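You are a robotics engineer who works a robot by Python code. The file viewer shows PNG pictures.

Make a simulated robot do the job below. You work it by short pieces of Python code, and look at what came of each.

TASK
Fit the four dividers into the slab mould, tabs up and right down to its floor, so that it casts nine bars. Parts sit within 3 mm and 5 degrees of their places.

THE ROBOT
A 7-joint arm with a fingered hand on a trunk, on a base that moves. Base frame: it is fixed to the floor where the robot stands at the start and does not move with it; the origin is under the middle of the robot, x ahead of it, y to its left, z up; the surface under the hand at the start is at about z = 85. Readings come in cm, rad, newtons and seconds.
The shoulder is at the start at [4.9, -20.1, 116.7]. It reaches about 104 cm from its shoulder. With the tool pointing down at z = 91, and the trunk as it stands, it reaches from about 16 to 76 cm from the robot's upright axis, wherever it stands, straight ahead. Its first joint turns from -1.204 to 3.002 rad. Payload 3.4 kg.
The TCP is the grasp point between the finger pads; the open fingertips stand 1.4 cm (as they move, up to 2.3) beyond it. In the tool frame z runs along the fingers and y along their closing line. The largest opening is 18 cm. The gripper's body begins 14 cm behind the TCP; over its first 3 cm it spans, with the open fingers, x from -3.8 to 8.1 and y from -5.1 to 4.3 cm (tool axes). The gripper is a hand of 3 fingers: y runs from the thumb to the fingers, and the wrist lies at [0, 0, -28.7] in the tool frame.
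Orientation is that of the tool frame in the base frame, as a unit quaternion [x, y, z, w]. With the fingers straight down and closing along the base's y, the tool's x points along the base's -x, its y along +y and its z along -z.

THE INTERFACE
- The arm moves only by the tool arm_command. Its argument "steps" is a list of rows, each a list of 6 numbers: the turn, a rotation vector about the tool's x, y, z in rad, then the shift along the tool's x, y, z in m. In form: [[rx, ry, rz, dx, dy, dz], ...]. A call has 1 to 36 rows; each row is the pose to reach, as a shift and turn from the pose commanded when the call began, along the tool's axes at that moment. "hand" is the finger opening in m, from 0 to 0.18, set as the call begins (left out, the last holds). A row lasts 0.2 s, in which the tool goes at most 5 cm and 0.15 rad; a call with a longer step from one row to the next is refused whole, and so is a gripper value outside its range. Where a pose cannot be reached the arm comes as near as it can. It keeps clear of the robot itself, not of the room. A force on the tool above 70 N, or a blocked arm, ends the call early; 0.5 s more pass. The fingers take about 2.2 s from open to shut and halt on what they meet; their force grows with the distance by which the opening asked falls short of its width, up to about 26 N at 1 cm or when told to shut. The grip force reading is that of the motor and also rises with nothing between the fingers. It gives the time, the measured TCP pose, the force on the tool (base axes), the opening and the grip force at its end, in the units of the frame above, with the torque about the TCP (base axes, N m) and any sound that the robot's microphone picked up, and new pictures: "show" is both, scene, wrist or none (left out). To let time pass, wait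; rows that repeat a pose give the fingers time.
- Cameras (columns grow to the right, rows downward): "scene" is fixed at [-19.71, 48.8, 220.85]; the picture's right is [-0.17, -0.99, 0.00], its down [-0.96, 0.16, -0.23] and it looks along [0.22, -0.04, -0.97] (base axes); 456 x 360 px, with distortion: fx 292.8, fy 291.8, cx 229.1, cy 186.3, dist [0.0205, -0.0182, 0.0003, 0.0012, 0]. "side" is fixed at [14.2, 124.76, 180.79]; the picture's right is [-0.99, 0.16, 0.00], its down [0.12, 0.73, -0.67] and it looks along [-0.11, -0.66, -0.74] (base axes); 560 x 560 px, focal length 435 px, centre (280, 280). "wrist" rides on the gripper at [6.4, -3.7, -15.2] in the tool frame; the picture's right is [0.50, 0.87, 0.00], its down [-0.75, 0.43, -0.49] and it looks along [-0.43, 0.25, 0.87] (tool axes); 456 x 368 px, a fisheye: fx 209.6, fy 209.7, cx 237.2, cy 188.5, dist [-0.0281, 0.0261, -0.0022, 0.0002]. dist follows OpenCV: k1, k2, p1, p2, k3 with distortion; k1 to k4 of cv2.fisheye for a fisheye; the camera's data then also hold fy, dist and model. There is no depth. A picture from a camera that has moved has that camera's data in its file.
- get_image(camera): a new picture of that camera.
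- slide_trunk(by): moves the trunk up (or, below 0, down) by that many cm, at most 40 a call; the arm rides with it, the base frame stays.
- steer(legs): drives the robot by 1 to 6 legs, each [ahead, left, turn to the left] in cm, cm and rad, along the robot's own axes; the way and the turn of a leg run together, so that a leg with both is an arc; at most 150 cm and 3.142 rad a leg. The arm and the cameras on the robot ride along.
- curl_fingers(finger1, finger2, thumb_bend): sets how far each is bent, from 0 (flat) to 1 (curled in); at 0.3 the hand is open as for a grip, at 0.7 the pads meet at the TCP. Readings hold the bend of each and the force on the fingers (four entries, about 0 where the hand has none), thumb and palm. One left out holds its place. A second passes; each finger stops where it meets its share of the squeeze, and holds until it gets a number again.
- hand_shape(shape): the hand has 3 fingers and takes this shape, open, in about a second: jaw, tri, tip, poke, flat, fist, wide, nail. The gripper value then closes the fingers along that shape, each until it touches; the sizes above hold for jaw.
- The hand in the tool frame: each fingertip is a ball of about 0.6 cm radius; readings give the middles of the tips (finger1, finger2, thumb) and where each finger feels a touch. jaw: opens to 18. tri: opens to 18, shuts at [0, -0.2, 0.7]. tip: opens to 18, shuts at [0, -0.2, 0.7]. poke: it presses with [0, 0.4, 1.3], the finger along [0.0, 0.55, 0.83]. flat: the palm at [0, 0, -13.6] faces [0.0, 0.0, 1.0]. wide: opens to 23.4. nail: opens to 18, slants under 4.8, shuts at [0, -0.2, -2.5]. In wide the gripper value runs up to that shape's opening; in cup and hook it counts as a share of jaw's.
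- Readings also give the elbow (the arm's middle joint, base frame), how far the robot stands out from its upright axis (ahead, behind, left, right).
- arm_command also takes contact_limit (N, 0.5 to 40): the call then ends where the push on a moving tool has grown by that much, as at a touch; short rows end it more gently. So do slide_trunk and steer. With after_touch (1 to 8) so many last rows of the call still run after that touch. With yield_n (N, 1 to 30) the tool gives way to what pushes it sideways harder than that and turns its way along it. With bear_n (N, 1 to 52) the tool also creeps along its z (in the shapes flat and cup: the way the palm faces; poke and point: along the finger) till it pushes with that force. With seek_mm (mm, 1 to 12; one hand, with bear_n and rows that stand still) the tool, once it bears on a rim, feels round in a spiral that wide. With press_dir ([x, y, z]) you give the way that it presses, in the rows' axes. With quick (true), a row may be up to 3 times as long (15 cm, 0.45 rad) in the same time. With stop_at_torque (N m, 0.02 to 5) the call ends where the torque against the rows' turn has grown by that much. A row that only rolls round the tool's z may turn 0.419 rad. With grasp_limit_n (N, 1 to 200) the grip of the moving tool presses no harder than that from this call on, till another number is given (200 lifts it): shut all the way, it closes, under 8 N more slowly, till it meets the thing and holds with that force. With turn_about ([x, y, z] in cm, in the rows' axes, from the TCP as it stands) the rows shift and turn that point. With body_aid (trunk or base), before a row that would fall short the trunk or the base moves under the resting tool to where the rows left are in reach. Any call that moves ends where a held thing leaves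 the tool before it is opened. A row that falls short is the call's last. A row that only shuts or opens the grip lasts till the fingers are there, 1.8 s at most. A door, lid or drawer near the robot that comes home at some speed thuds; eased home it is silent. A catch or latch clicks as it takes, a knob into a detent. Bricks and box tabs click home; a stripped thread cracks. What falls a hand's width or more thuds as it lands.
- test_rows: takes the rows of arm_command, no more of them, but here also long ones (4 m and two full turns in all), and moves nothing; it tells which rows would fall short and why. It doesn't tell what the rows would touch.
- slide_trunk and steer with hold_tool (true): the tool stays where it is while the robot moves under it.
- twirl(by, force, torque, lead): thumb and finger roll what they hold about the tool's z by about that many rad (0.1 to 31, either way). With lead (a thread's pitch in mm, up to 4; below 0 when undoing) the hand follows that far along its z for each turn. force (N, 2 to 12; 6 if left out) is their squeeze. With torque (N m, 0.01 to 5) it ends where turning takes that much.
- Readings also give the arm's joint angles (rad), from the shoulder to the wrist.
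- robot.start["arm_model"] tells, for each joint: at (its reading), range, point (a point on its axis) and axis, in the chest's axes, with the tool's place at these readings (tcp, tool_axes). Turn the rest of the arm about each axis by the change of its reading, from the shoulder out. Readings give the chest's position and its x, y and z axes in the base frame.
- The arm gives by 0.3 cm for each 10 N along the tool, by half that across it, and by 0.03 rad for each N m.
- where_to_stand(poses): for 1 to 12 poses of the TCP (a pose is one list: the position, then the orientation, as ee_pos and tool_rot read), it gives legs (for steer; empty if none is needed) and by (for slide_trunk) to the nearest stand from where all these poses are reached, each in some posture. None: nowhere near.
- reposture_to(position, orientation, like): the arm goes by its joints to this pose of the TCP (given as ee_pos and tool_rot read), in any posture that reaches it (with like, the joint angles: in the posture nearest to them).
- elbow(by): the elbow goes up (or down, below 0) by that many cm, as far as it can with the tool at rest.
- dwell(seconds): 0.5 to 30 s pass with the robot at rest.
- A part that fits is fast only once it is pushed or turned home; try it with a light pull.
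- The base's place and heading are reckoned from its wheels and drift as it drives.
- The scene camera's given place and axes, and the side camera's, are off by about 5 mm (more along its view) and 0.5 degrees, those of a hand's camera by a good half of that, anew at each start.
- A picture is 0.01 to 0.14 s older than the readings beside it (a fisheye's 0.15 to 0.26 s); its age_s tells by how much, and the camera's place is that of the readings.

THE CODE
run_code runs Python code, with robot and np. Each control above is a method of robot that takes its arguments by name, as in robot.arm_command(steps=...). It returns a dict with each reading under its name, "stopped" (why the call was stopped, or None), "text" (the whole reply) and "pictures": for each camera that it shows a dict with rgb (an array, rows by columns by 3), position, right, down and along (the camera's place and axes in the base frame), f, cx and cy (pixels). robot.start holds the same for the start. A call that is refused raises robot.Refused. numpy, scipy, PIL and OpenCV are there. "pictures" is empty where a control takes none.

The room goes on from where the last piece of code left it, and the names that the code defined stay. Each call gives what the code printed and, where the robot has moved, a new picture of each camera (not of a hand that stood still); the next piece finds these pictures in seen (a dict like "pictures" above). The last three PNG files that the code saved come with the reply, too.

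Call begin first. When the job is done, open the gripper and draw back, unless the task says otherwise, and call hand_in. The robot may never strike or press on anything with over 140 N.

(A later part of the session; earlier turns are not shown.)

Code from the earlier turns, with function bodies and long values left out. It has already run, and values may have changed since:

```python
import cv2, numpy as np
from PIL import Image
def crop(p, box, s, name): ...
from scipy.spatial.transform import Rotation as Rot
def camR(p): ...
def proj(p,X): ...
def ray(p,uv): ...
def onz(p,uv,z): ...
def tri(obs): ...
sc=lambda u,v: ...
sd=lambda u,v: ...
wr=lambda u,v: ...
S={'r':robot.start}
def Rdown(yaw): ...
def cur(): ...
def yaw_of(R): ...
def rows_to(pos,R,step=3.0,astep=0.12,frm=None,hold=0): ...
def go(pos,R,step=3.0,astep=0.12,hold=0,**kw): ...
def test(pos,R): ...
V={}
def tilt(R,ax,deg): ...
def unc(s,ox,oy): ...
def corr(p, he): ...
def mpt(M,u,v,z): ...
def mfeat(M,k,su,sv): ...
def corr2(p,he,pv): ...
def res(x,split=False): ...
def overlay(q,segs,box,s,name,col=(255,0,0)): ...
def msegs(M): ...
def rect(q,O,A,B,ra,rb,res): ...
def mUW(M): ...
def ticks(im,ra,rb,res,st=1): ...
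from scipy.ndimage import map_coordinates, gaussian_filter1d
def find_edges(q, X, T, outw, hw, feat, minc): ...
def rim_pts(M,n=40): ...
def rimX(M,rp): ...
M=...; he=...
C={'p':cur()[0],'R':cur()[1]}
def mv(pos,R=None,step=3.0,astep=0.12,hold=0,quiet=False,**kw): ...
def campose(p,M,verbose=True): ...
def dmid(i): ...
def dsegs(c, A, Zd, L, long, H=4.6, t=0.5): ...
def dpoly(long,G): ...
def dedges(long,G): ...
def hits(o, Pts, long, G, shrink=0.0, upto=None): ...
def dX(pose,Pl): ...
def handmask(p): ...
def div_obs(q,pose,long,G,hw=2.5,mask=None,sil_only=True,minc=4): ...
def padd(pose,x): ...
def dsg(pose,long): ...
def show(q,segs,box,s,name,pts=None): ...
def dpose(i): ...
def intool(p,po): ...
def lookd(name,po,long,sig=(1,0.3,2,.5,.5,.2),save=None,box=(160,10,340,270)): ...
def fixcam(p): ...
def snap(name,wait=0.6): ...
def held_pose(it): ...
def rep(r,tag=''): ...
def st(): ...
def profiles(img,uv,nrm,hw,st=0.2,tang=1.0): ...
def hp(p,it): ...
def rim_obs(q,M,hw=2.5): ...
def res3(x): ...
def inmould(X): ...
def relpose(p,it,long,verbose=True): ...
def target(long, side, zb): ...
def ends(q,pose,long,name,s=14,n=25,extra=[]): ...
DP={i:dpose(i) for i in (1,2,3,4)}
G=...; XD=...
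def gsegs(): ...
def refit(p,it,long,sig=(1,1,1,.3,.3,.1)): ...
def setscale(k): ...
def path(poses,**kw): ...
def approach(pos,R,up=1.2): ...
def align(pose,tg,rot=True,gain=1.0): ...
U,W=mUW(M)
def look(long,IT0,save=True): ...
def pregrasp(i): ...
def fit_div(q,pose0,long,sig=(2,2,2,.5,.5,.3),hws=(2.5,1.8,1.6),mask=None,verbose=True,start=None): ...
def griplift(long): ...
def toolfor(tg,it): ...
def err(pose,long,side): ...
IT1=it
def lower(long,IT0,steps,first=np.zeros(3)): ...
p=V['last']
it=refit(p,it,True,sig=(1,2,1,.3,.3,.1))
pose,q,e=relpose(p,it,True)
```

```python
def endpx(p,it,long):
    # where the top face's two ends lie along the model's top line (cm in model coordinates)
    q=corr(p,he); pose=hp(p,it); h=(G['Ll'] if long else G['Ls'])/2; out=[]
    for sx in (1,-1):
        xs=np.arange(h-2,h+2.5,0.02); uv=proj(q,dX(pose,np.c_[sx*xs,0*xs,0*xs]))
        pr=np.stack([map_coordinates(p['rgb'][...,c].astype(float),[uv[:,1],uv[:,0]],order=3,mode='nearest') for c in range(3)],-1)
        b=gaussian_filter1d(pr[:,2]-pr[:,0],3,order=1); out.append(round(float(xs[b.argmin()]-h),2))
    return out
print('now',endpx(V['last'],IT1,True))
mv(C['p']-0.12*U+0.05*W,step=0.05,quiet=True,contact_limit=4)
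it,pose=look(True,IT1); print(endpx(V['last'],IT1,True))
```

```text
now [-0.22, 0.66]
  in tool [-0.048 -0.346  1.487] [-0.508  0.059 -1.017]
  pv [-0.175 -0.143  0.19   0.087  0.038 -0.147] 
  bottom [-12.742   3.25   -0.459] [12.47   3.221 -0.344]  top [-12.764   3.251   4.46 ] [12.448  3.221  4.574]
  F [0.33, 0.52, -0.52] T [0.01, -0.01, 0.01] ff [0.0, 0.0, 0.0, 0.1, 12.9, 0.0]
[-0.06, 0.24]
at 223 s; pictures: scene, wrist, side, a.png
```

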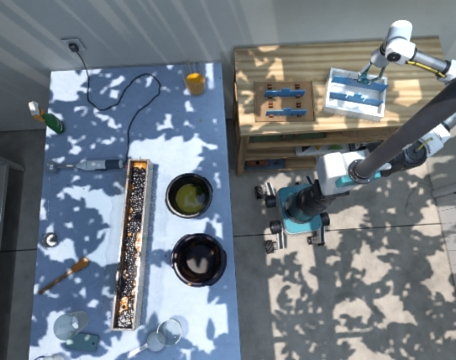

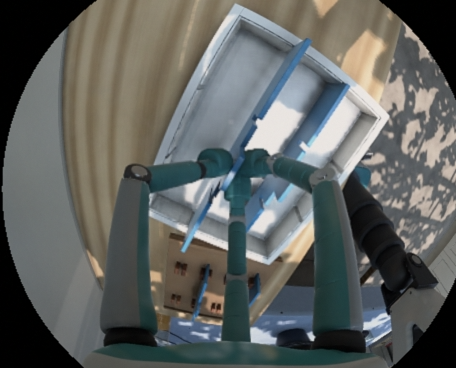

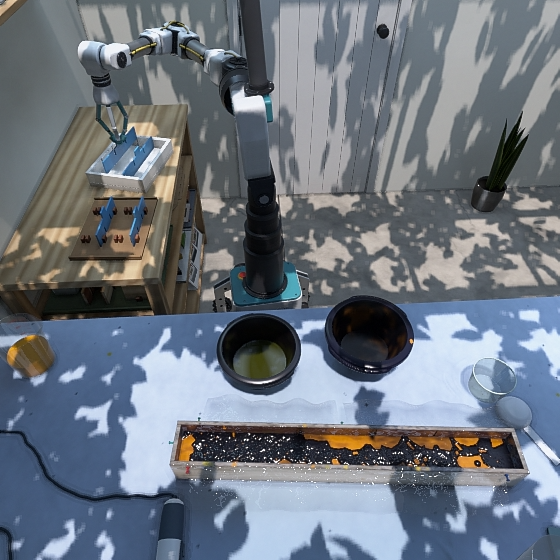

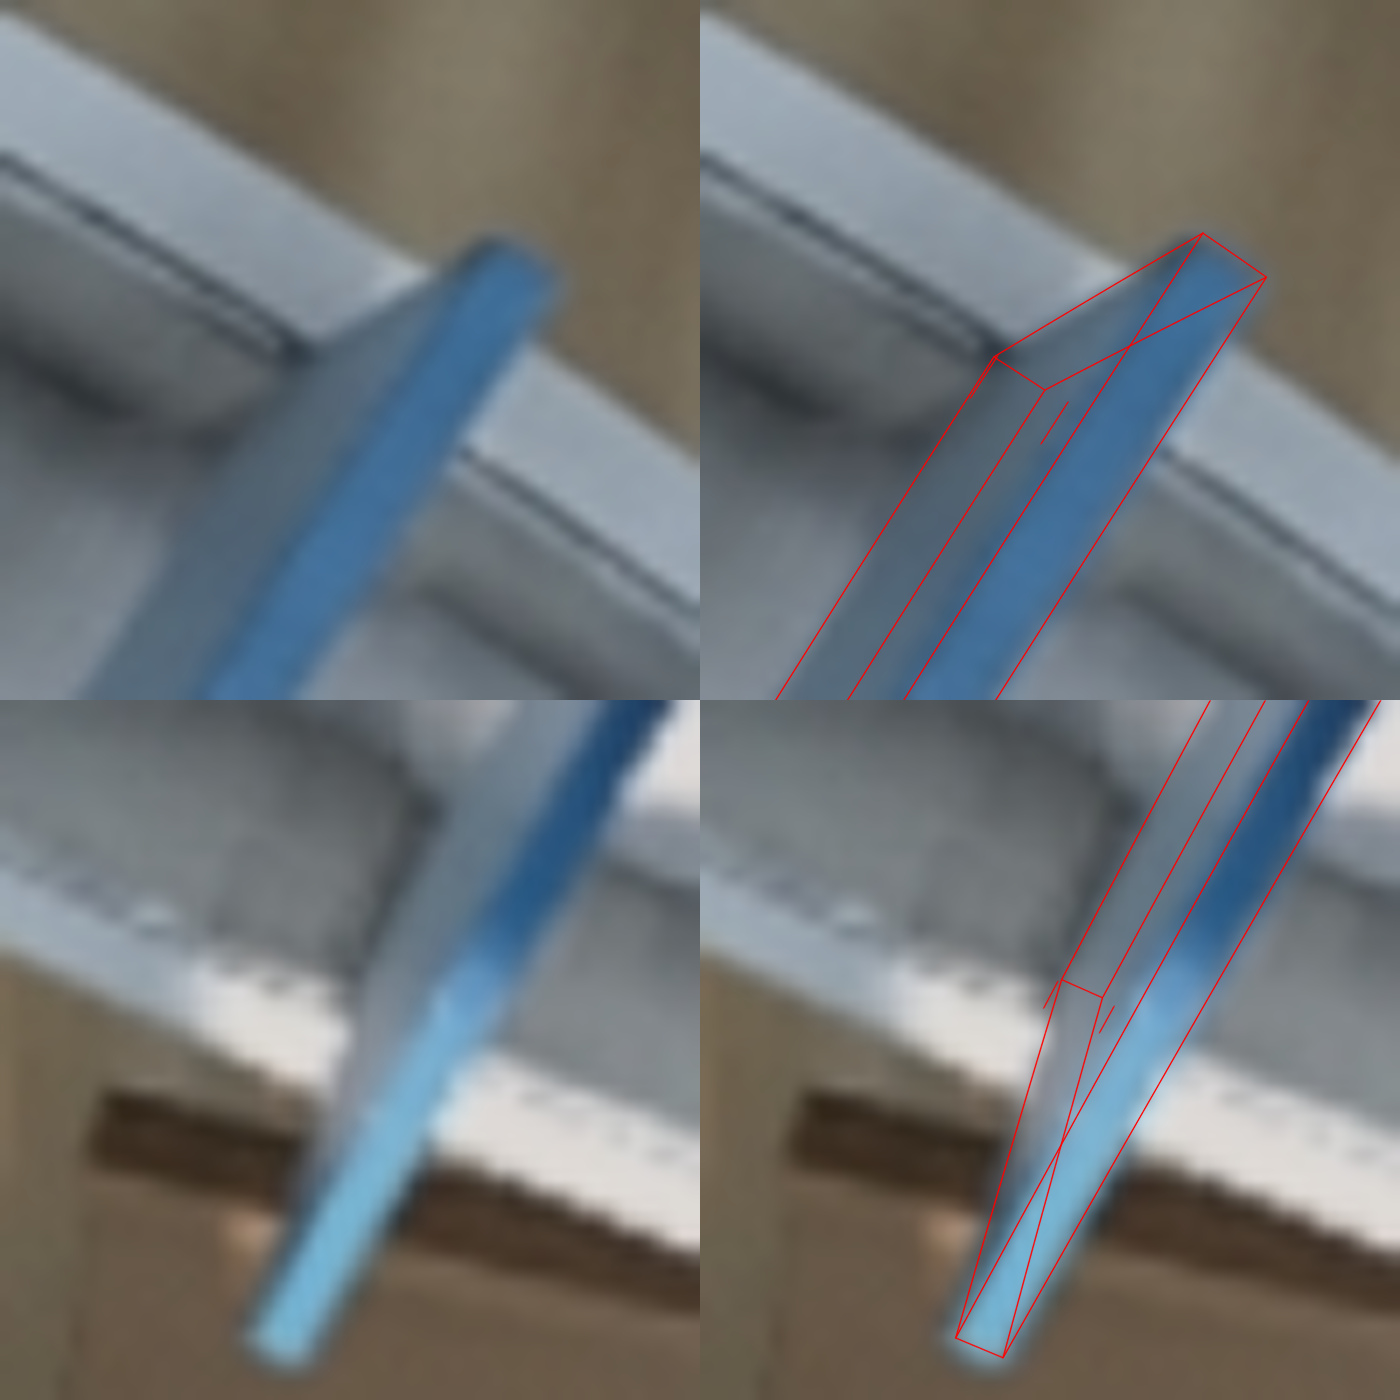

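```python
IT1=it
it,pose=lower(True,IT1,(0.8,1.0,1.0),0.03*U-0.02*W)
print(endpx(V['last'],IT1,True))
```

```text
in tool [-0.05  -0.345  1.479] [-0.451  0.188 -1.041]
  pv [-0.06  -0.15   0.191  0.109 -0.005 -0.066] 
  bottom [-12.741   3.272  -1.165] [12.47   3.232 -1.059]  top [-12.762   3.271   3.753] [12.45   3.231  3.86 ]
  F [-0.33, -0.07, -0.89] T [0.02, 0.01, 0.0] ff [0.0, 0.0, 0.0, 0.0, 12.9, 0.1]
  in tool [-0.03  -0.346  1.488] [-0.482  0.511 -1.049]
  pv [ 0.042 -0.151  0.218  0.142 -0.014  0.024] 
  bottom [-12.775   3.307  -2.035] [12.437  3.251 -2.029]  top [-12.776   3.312   2.883] [12.436  3.256  2.89 ]
  F [-0.1, -0.07, -0.96] T [-0.03, 0.03, 0.0] ff [0.0, 0.0, 0.0, 0.0, 12.9, 0.0]
  in tool [-0.122 -0.357  1.46 ] [-1.711 -0.935 -0.852]
  pv [ 0.17  -0.145  0.242  0.053 -0.112 -0.047] 
  bottom [-12.663   3.121  -3.42 ] [12.539  3.145 -2.722]  top [-12.799   3.235   1.495] [12.403  3.259  2.193]
  F [1.04, 2.09, -0.14] T [0.0, 0.01, 0.0] ff [0.1, 0.0, 0.0, 0.0, 12.9, 0.0]
halt
[-0.16, 0.46]
at 230 s; pictures: scene, wrist, side, a.png
```

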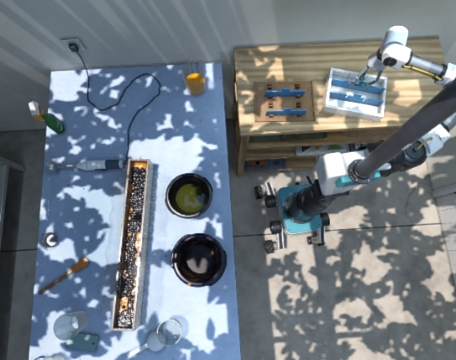

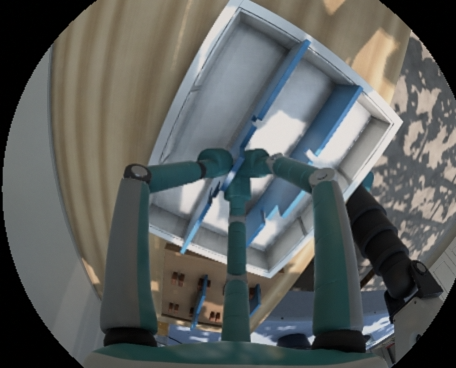

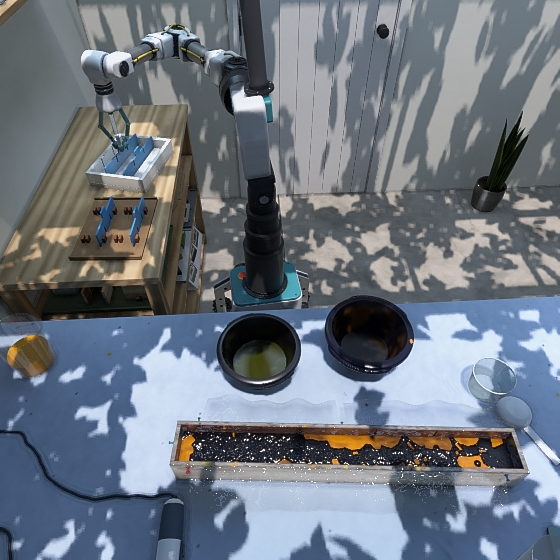

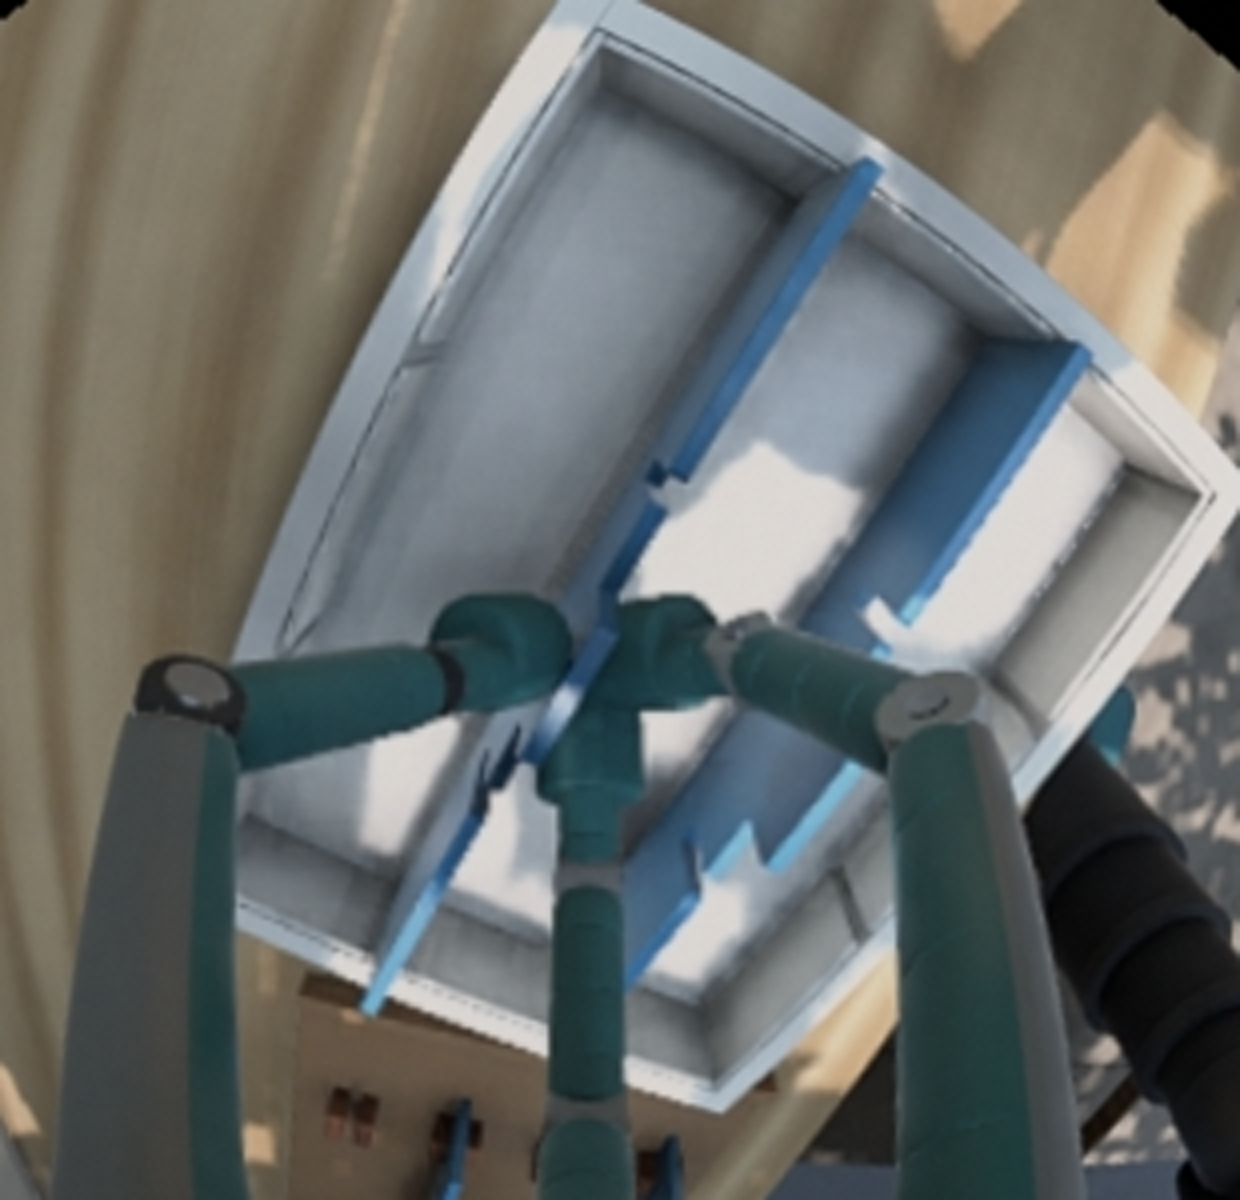

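```python
mv(C['p']+0.12*U,step=0.05,quiet=True)
it,pose=look(True,IT1,False)
def seat(long,IT0,n=8):
    for k in range(n):
        F=np.array(S['r']['mean force']); lat=np.clip(F*[1,1,0]*0.025,-0.06,0.06)*(np.linalg.norm(F[:2])>0.9)
        r=mv(C['p']+lat+[0,0,-0.25 if F[2]<1.5 else -0.12],step=0.07,hold=1,quiet=True,contact_limit=9)
        it,pose=look(long,IT0,False)
        if r['stopped'] or S['r']['mean force'][2]>5.5: break
    crop(V['last'],(90,0,400,300),4,'a.png'); return it,pose
it,pose=seat(True,IT1)
```

```text
in tool [-0.054 -0.358  1.473] [-1.596 -0.146 -0.857]
  pv [ 0.01  -0.06   0.172  0.053 -0.124 -0.093] 
  bottom [-12.715   3.119  -3.268] [12.496  3.168 -2.996]  top [-12.768   3.226   1.649] [12.443  3.275  1.921]
  F [-0.28, 0.41, -0.66] T [0.03, -0.05, 0.0] ff [0.0, 0.0, 0.0, 0.0, 13.0, 0.0]
  in tool [-0.046 -0.36   1.461] [-2.022  0.169 -0.858]
  pv [ 0.166 -0.147  0.213  0.008 -0.109 -0.077] 
  bottom [-12.731   3.05   -3.46 ] [12.48   3.08  -3.248]  top [-12.773   3.191   1.456] [12.438  3.221  1.668]
  F [-0.29, -0.12, -0.8] T [0.05, -0.03, -0.03] ff [0.0, 0.1, 0.1, 0.1, 12.9, 0.0]
  in tool [-0.045 -0.357  1.465] [-1.959  0.187 -0.885]
  pv [ 0.054 -0.081  0.188  0.067 -0.079 -0.039] 
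  bottom [-12.699   3.095  -3.643] [12.512  3.124 -3.496]  top [-12.728   3.232   1.273] [12.483  3.261  1.421]
  F [0.08, 0.17, -0.3] T [0.0, -0.04, 0.02] ff [0.0, 0.1, 0.0, 0.0, 12.9, 0.0]
  in tool [-0.047 -0.354  1.454] [-2.191  0.382 -0.873]
  pv [ 0.19  -0.072  0.207  0.14  -0.094 -0.009] 
  bottom [-12.689   3.141  -3.837] [12.522  3.165 -3.72 ]  top [-12.712   3.303   1.079] [12.499  3.327  1.196]
  F [0.04, -0.07, -0.47] T [0.01, 0.01, -0.02] ff [0.0, 0.1, 0.0, 0.0, 12.8, 0.0]
  in tool [-0.062 -0.351  1.375] [-2.231  0.825 -0.921]
  pv [ 0.081 -0.107  0.228  0.127 -0.117  0.156] 
  bottom [-12.748   3.154  -3.725] [12.463  3.145 -3.842]  top [-12.725   3.314   1.191] [12.486  3.305  1.074]
  F [-0.1, 0.69, 3.71] T [0.02, 0.04, 0.0] ff [0.0, 0.0, 0.0, 0.1, 13.4, 0.0]
  in tool [-0.018 -0.323  1.39 ] [-2.192  0.313 -0.798]
  pv [ 0.199 -0.242  0.213  0.159 -0.129  0.22 ] 
  bottom [-12.73    3.141  -3.945] [12.481  3.196 -3.767]  top [-12.765   3.29    0.971] [12.446  3.345  1.149]
  F [-0.64, -0.26, 7.13] T [-0.02, -0.07, -0.01] ff [0.0, 0.0, 0.1, 0.0, 13.7, 0.1]
at 240 s; pictures: scene, wrist, side, a.png
```

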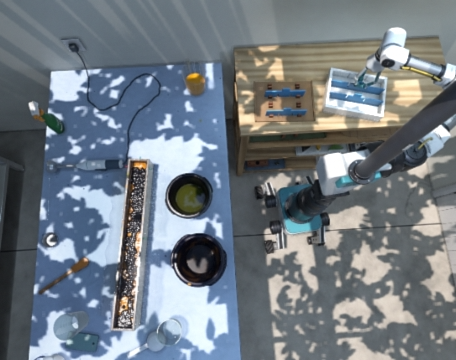

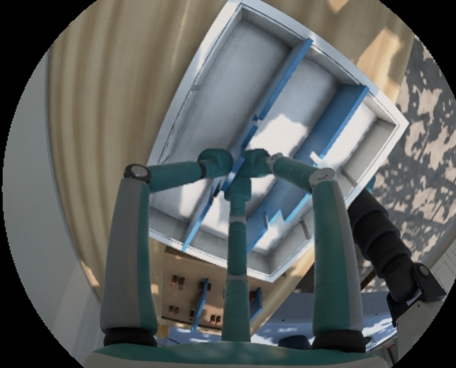

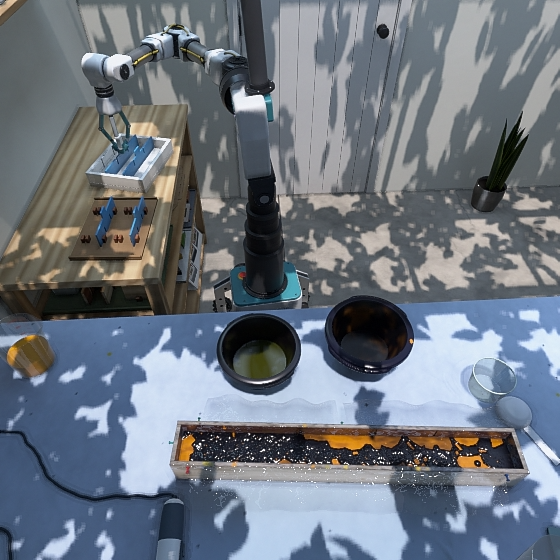

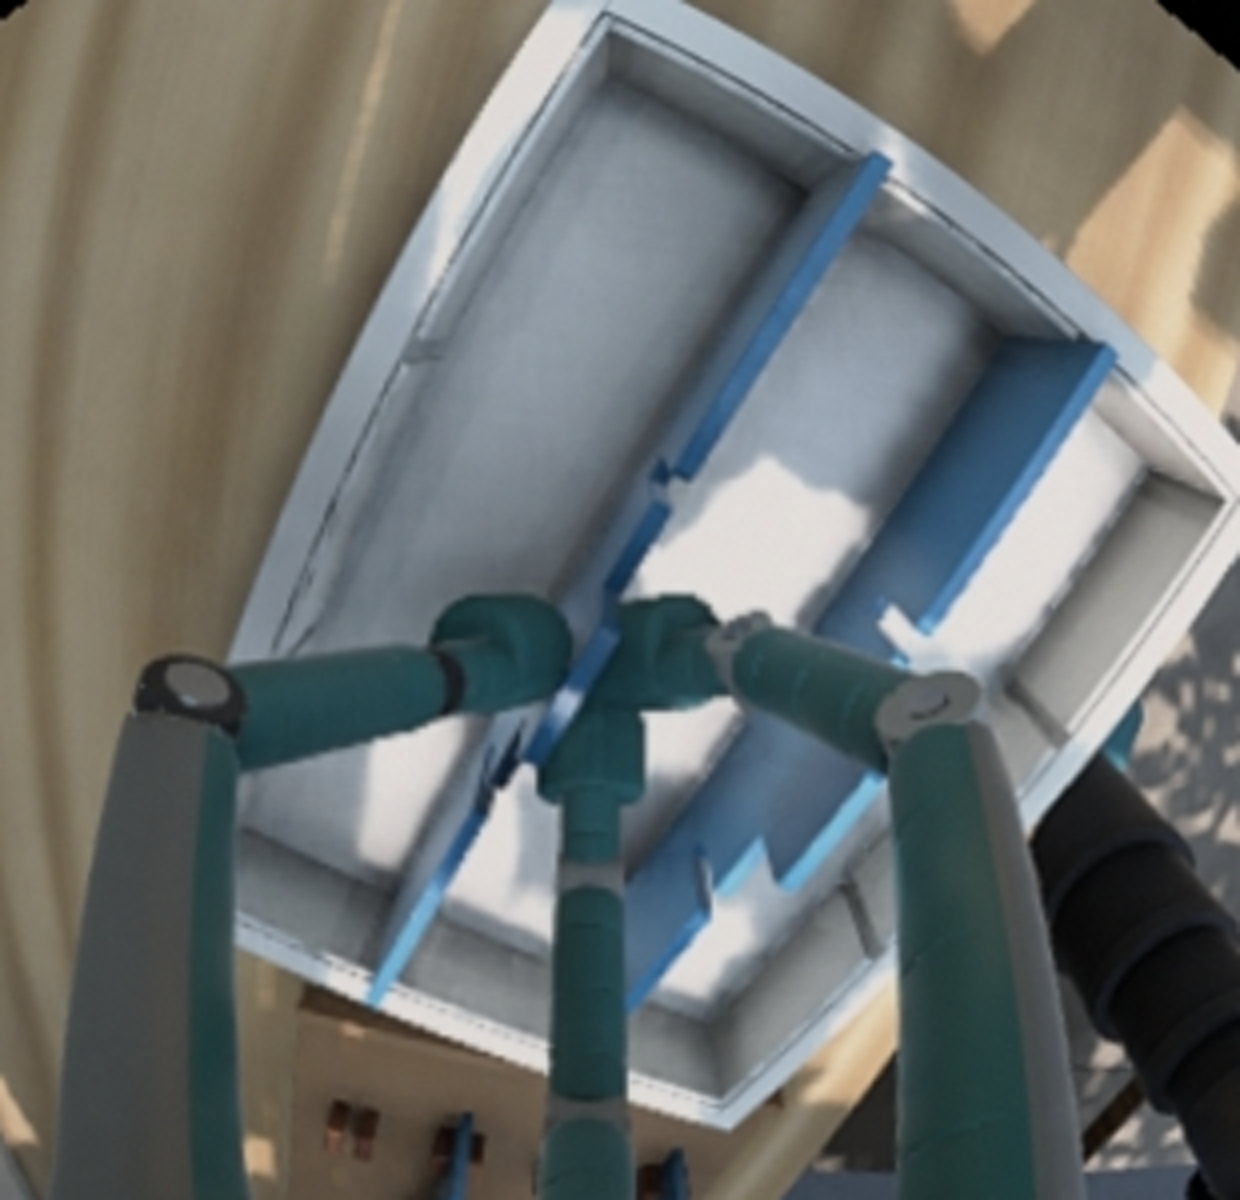

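```python
mv(C['p']+[0,0,0.3],step=0.1,quiet=True)
mv(C['p']+0.05*U-0.05*W,step=0.05,quiet=True)
it,pose=look(True,IT1,False)
mv(C['p'],hold=3,hand=0.035)
mv(C['p']+[0,0,3],step=0.6,contact_limit=4)
mv(C['p']+[0,0,2],step=1.5,hand=0.04,quiet=True)
mv(mpt(M,0.5,0,99),Rdown(M['th']),quiet=True)
p=snap('two'); pv=campose(p,M); q=corr2(p,he,pv); sg=gsegs()
for side in (1,-1):
    po,e=fit_div(q,target(True,side,-3.88),True,sig=(1,0.3,1,.3,.3,.1),mask=handmask(p))
    print([inmould(dX(po,[sx*12.6,0,0])) for sx in (1,-1)]); sg+=dsg(po,True)
show(q,sg,(100,0,380,270),5,'a.png')
Image.fromarray(ticks(rect(q,mpt(M,0,0,M['zr']+1.04),U,W,(-15,15),(-12,12),0.022),(-15,15),(-12,12),0.022)).save('b.png')
```

```text
in tool [-0.042 -0.339  1.479] [-1.692  0.273 -0.835]
  pv [ 0.169 -0.087  0.198  0.125 -0.066 -0.001] 
  bottom [-12.615   3.086  -3.945] [12.597  3.133 -3.789]  top [-12.646   3.204   0.972] [12.566  3.251  1.128]
  F [-0.08, -0.59, 0.47] T [-0.01, -0.03, -0.03] ff [0.1, 0.0, 0.0, 0.0, 13.5, 0.1]
 t 244.1 pos [ 49.14 -26.8   93.68] F [-0.15, -0.2, 0.14] T [0.0, -0.03, 0.0] gap 3.35 gf 0.1 ff [0.0, 0.1, 0.0, 0.1, 0.1, 0.0] stop None []
 t 245.9 pos [ 49.2  -26.95  96.71] F [-0.8, -0.3, -0.2] T [0.0, -0.01, 0.0] gap 3.35 gf 0.0 ff [0.0, 0.0, 0.0, 0.0, 0.0, 0.1] stop None []
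  n 121 rms 0.15 cam-meas [-0.087 -0.139  0.105  0.231 -0.103 -0.106] meas-cmd [0. 0. 0.] [0. 0. 0.]
  div n 227 rms 0.24 d [-0.291  0.099  0.16  -0.024 -0.032  0.093]
[array([-12.576,   3.206,   1.109]), array([12.624,  3.135,  1.153])]
  div n 167 rms 0.54 d [ 0.066 -0.151  0.482 -0.123 -0.068  0.039]
[array([-12.477,  -3.164,   1.11 ]), array([12.722, -3.376,  1.044])]
at 251 s; pictures: scene, wrist, side, a.png, b.png
```

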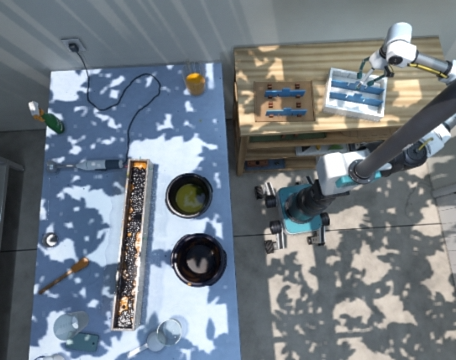

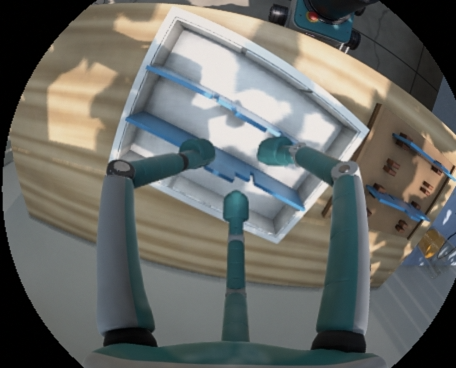

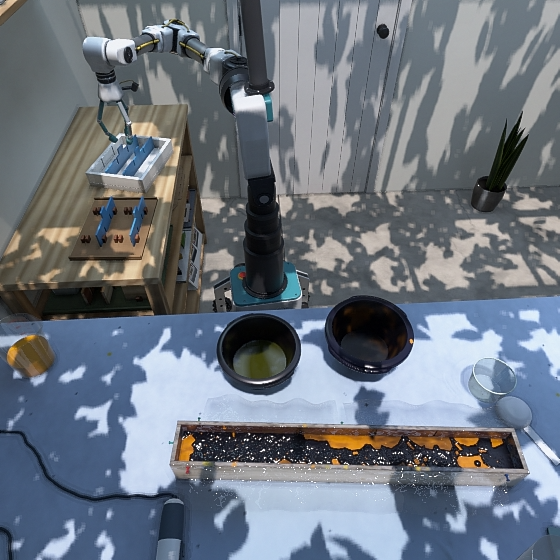

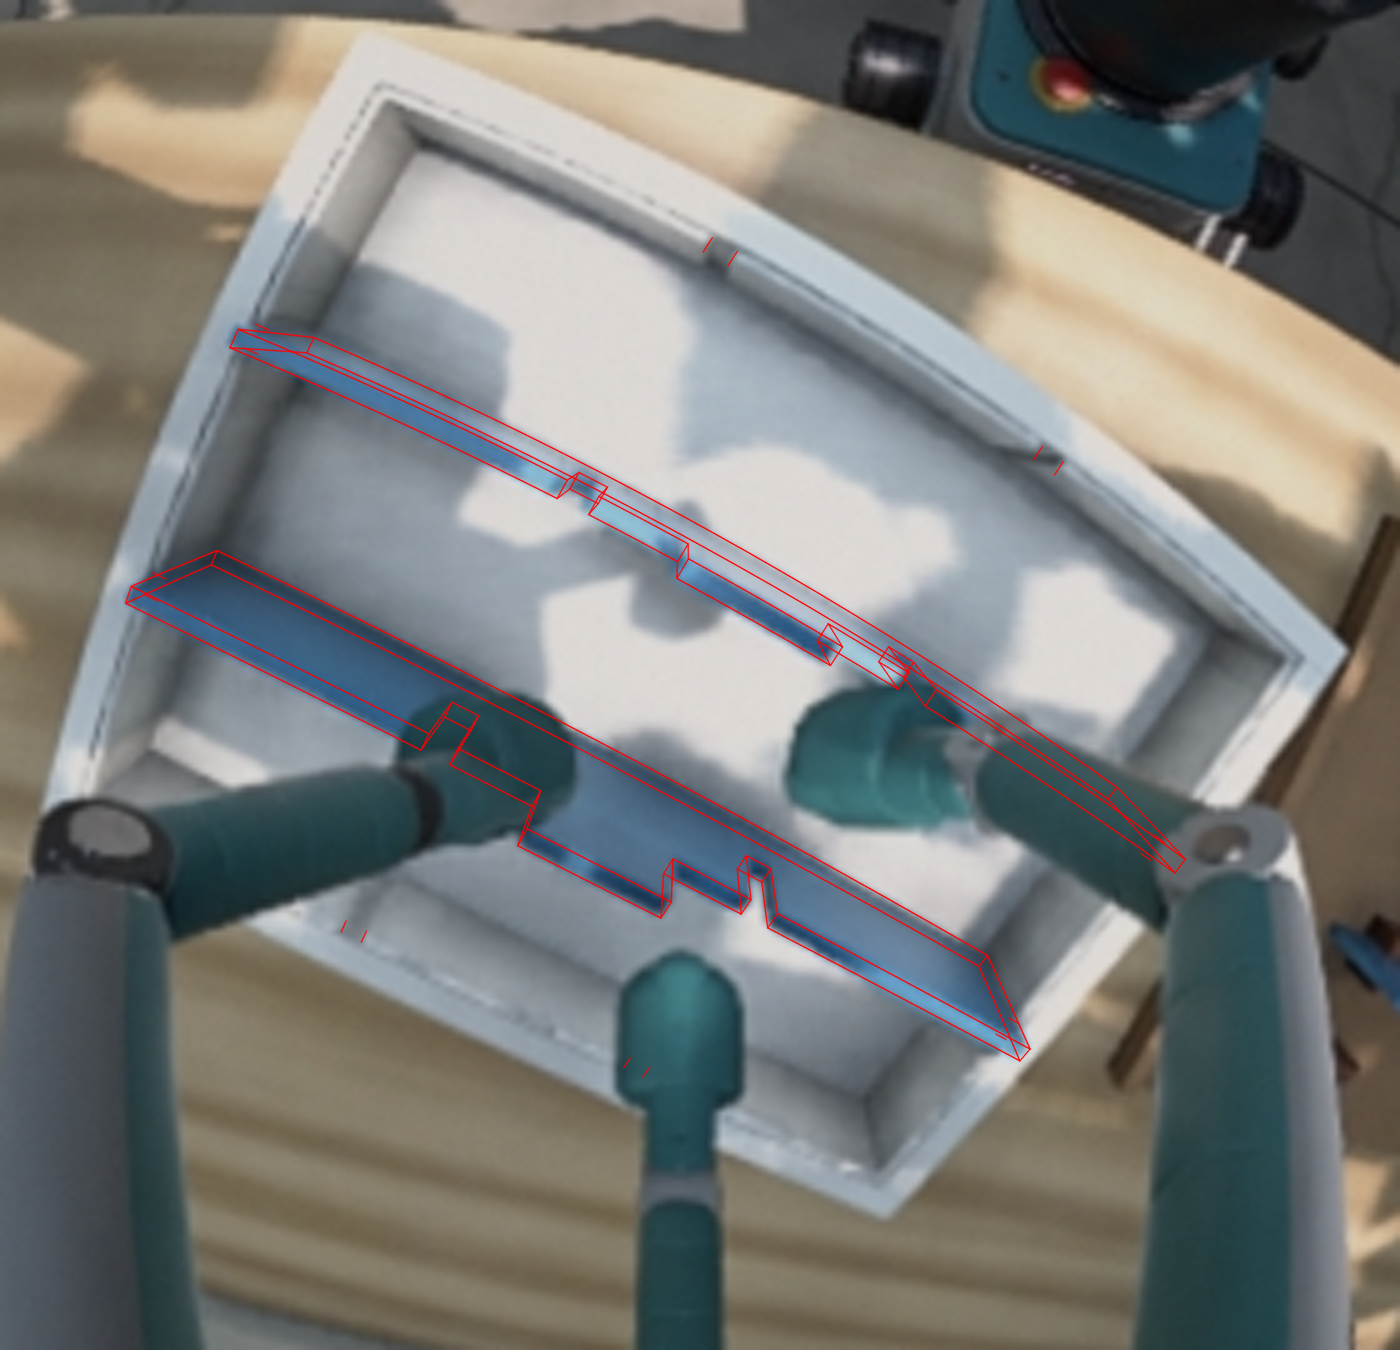

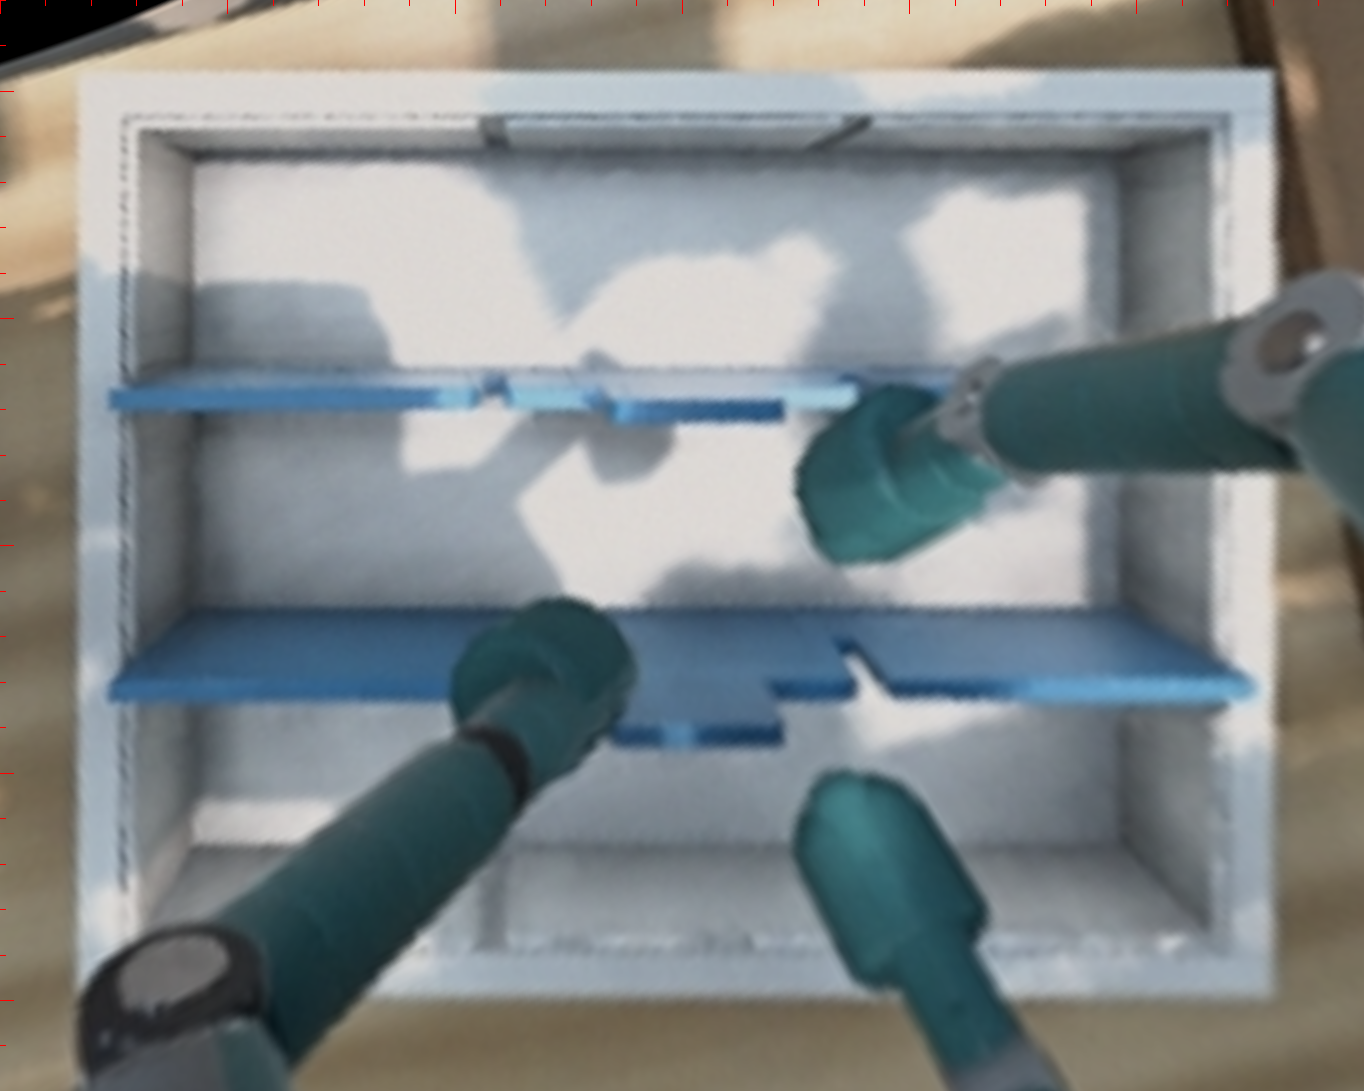

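```python
def pregrasp(i):
    long=i%2==1; po=padd(DP[i],XD[i]); R=Rdown(81.6); ty=R.apply([0,1,0]); g=po[0]+0.25*ty
    mv((g[0],g[1],101),R,step=2.5,quiet=True,hand=0.04)
    mv((g[0],g[1],96.0),R,step=1.2,quiet=True)
    sig=(0.3,0.3,1,.3,.3,.2)
    p,po=lookd('pg',po,long,sig=sig,save='b.png'); it=intool(p,po)
    assert np.abs(it[0]-[0,-0.28,4.75]).max()<0.6 and np.abs(it[1]).max()<2
    d=R.apply(it[0]-[0,-0.28,1.55]); R=R*Rot.from_euler('z',it[1][2],degrees=True)
    mv(C['p']+d*[1,1,0],R,quiet=True)
    mv(C['p']+d*[0,0,1],step=0.5,contact_limit=5)
    p,po=lookd('pg',po,long,sig=sig,save='a.png'); return p,po
mv(C['p']+[0,0,2.5],quiet=True)
p,po=pregrasp(2)
```

```text
div n 114 rms 0.66 d [-5.39   1.794  0.013  0.053  0.182 -0.073]
pg ee [52.153  8.316 96.   ] cmd [52.153  8.316 96.   ] in tool [ 0.053 -0.432  4.828] [-5.376 -1.808 -0.027]
Traceback (most recent call last):
  File "code52", line 14, in <module>
    p,po=pregrasp(2)
         ~~~~~~~~^^^
  File "code52", line 8, in pregrasp
    assert np.abs(it[0]-[0,-0.28,4.75]).max()<0.6 and np.abs(it[1]).max()<2
           ^^^^^^^^^^^^^^^^^^^^^^^^^^^^^^^^^^^^^^^^^^^^^^^^^^^^^^^^^^^^^^^^
AssertionError
at 257 s; pictures: scene, wrist, side, b.png
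```

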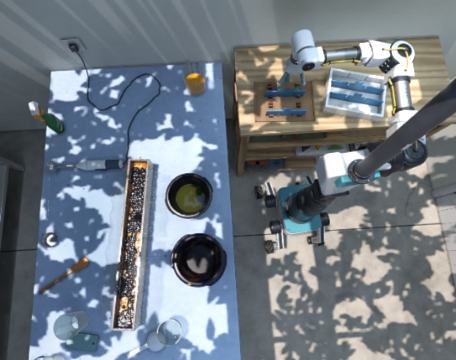

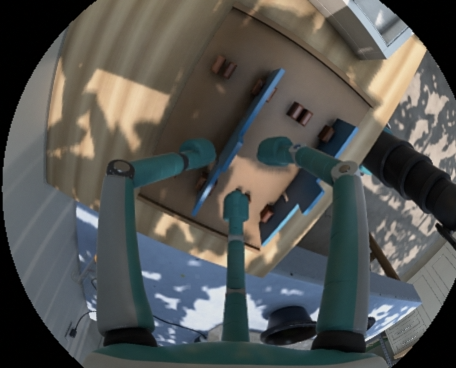

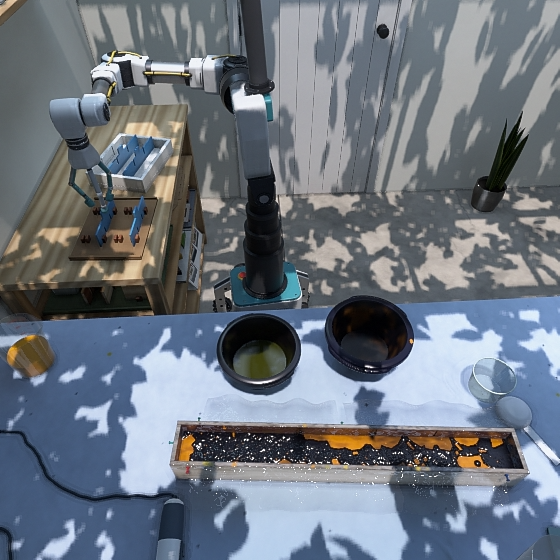

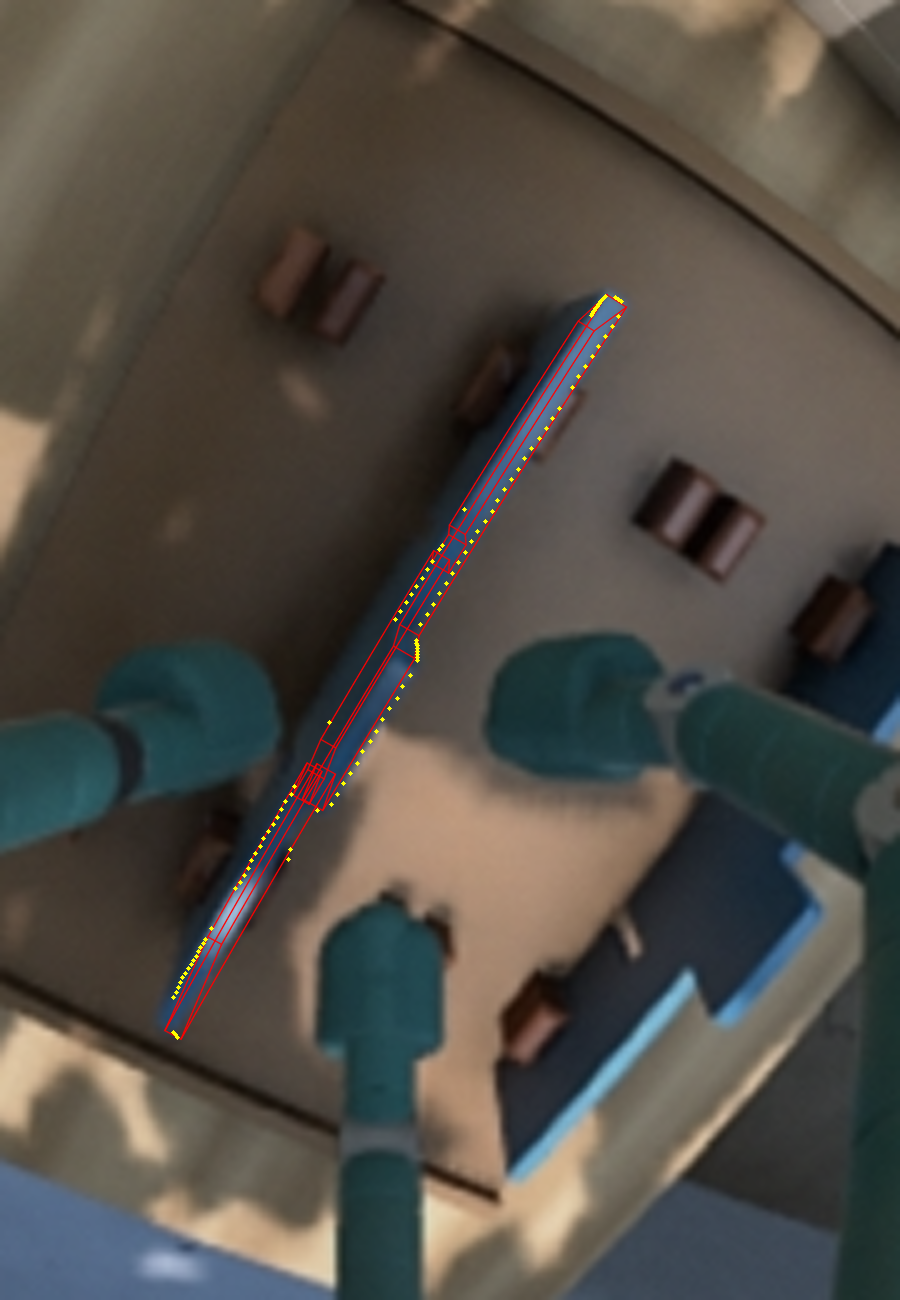

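```python
def fit_multi(p,po,long,sig=(0.05,0.05,1,.4,.4,.2)):
    q=corr(p,he); m_=handmask(p); best=None
    for dy in (-0.3,-0.15,0,0.15,0.3):
        po2,e=fit_div(q,padd(po,np.array([0,0,0,0,dy,0.])),long,sig=sig,mask=m_,verbose=False,hws=(2,1.5,1.0))
        if best is None or len(e)>len(best[1]): best=(po2,e)
    print('  n',len(best[1]),'in tool',*intool(p,best[0])); show(q,dsg(best[0],long),(160,10,340,270),5,'a.png',best[1]); return best[0]
def descend(i):
    long=i%2==1; p=V['pg']; po=fit_multi(p,padd(DP[i],XD[i]),long); it=intool(p,po); R=C['R']
    assert np.abs(it[0]-[0,-0.28,4.75]).max()<0.6 and np.abs(it[1]).max()<2
    d=R.apply(it[0]-[0,-0.28,1.55]); R=R*Rot.from_euler('z',it[1][2],degrees=True)
    mv(C['p']+d*[1,1,0],R,quiet=True)
    mv(C['p']+d*[0,0,1],step=0.5,contact_limit=5)
    p=snap('pg2'); return p,fit_multi(p,po,long)
p,po=descend(2)
```

```text
n 177 in tool [ 0.058 -0.567  4.711] [ 0.017 -0.037  0.377]
 t 259.3 pos [52.45  8.26 92.73] F [-0.4, -0.1, -0.2] T [0.02, -0.01, 0.03] gap 3.93 gf 0.0 ff [0.0, 0.0, 0.1, 0.1, 0.0, 0.1] stop None []
  n 184 in tool [ 0.037 -0.155  1.51 ] [ 0.058 -0.058 -0.1  ]
at 260 s; pictures: scene, wrist, side, a.png
```

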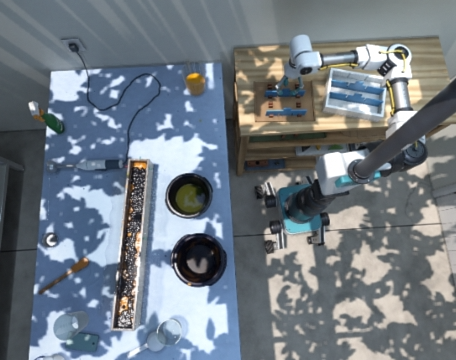

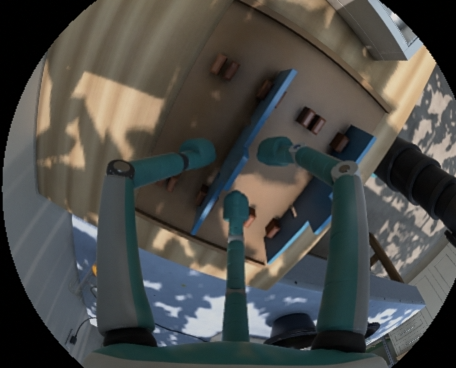

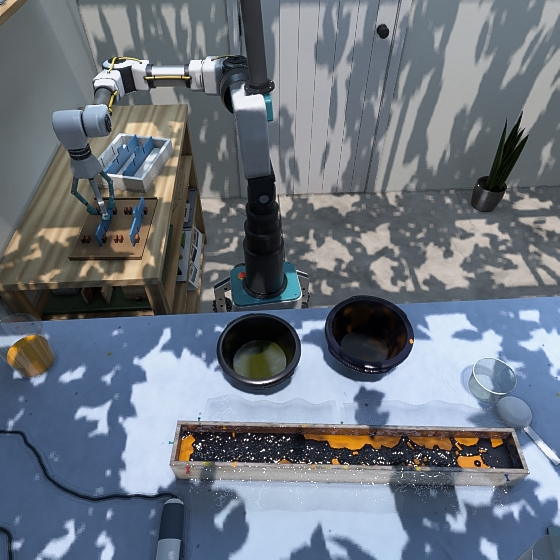

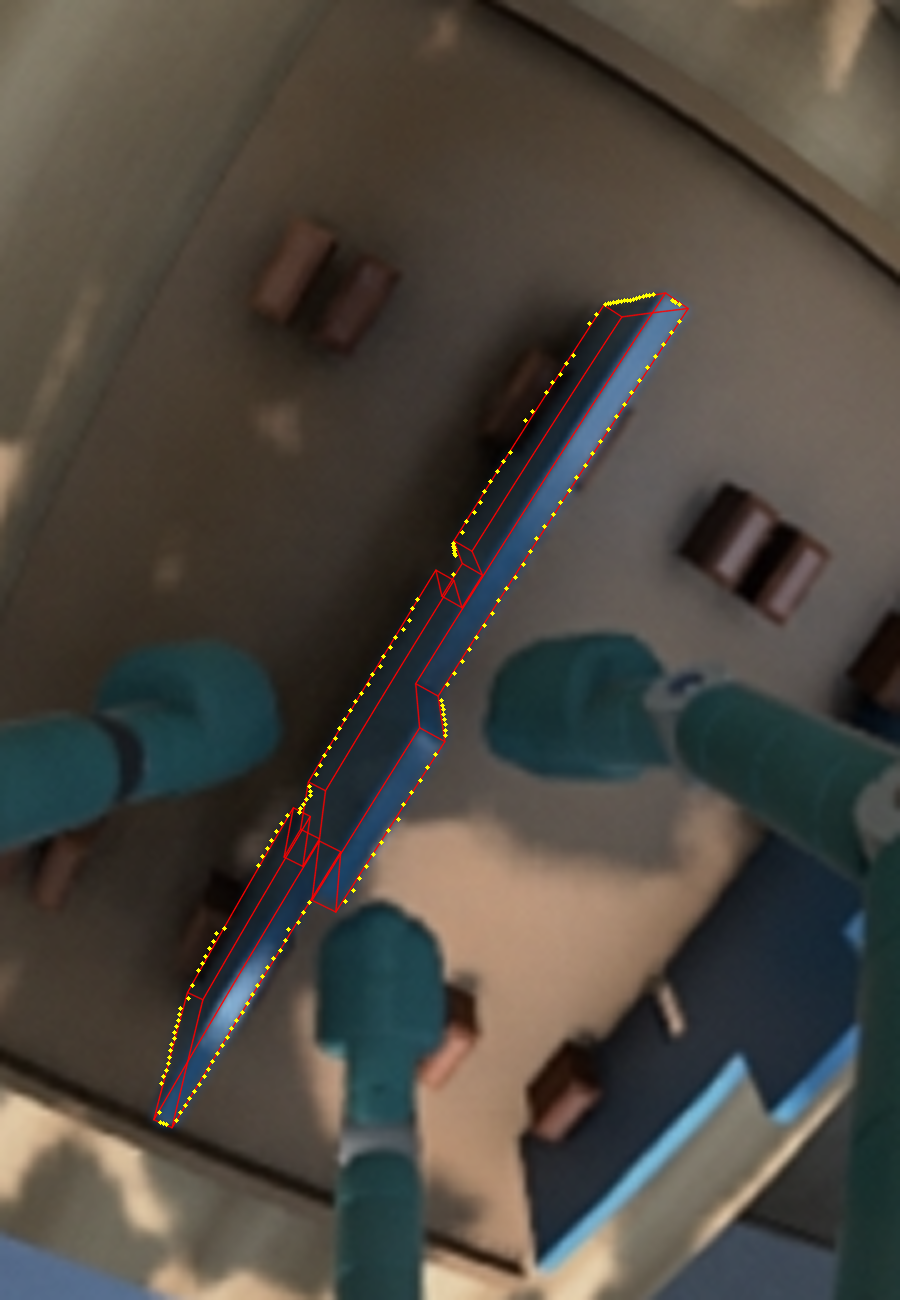

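```python
mv(C['p']+0.1*C['R'].apply([0,1,0]),quiet=True)
IT2=griplift(False)
```

```text
t 262.5 pos [52.25  8.24 92.73] F [-0.1, -0.08, 0.19] T [-0.02, -0.04, -0.01] gap 0.24 gf 10.5 ff [0.1, 1.7, 0.0, 0.0, 1.8, 0.1] stop None []
  in tool [-0.101 -0.274  1.459] [-0.324  0.153 -0.102]
   t 266.7 F [0.19, -0.09, -0.31] gap 0.4 ff [0.0, 15.2, 0.0, 0.1, 14.1, 0.0] tips [[0.39, 0.35, 0.62], [-0.32, 0.42, 0.7], [-0.01, -0.76, 0.69]] touch [None, [-0.21, 0.21, 0.73], [0.0, -0.49, 0.75]]
  in tool [-0.102 -0.272  1.499] [ 0.206  0.07  -0.066]
   t 268.5 F [0.09, 0.09, -0.4] gap 0.4 ff [0.0, 15.3, 0.1, 0.0, 14.2, 0.0] tips [[0.39, 0.35, 0.62], [-0.32, 0.42, 0.7], [-0.01, -0.76, 0.69]] touch [None, [-0.16, 0.17, 0.72], [0.0, -0.51, 0.7]]
  in tool [-0.099 -0.253  1.5  ] [-0.24  -0.042  0.051]
   t 270.2 F [0.1, 0.11, -0.38] gap 0.4 ff [0.1, 15.4, 0.0, 0.0, 14.1, 0.1] tips [[0.39, 0.35, 0.62], [-0.32, 0.42, 0.7], [-0.01, -0.76, 0.69]] touch [None, [-0.24, 0.26, 0.63], [-0.07, -0.44, 0.68]]
  in tool [-0.105 -0.253  1.503] [-0.24  -0.047  0.046]
   t 273.2 F [0.03, 0.02, -0.33] gap 0.39 ff [0.0, 15.4, 0.0, 0.0, 14.0, 0.0] tips [[0.39, 0.35, 0.62], [-0.32, 0.42, 0.7], [-0.01, -0.76, 0.69]] touch [None, [-0.12, 0.15, 0.69], [0.01, -0.46, 0.69]]
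at 273 s; pictures: scene, wrist, side, a.png
```

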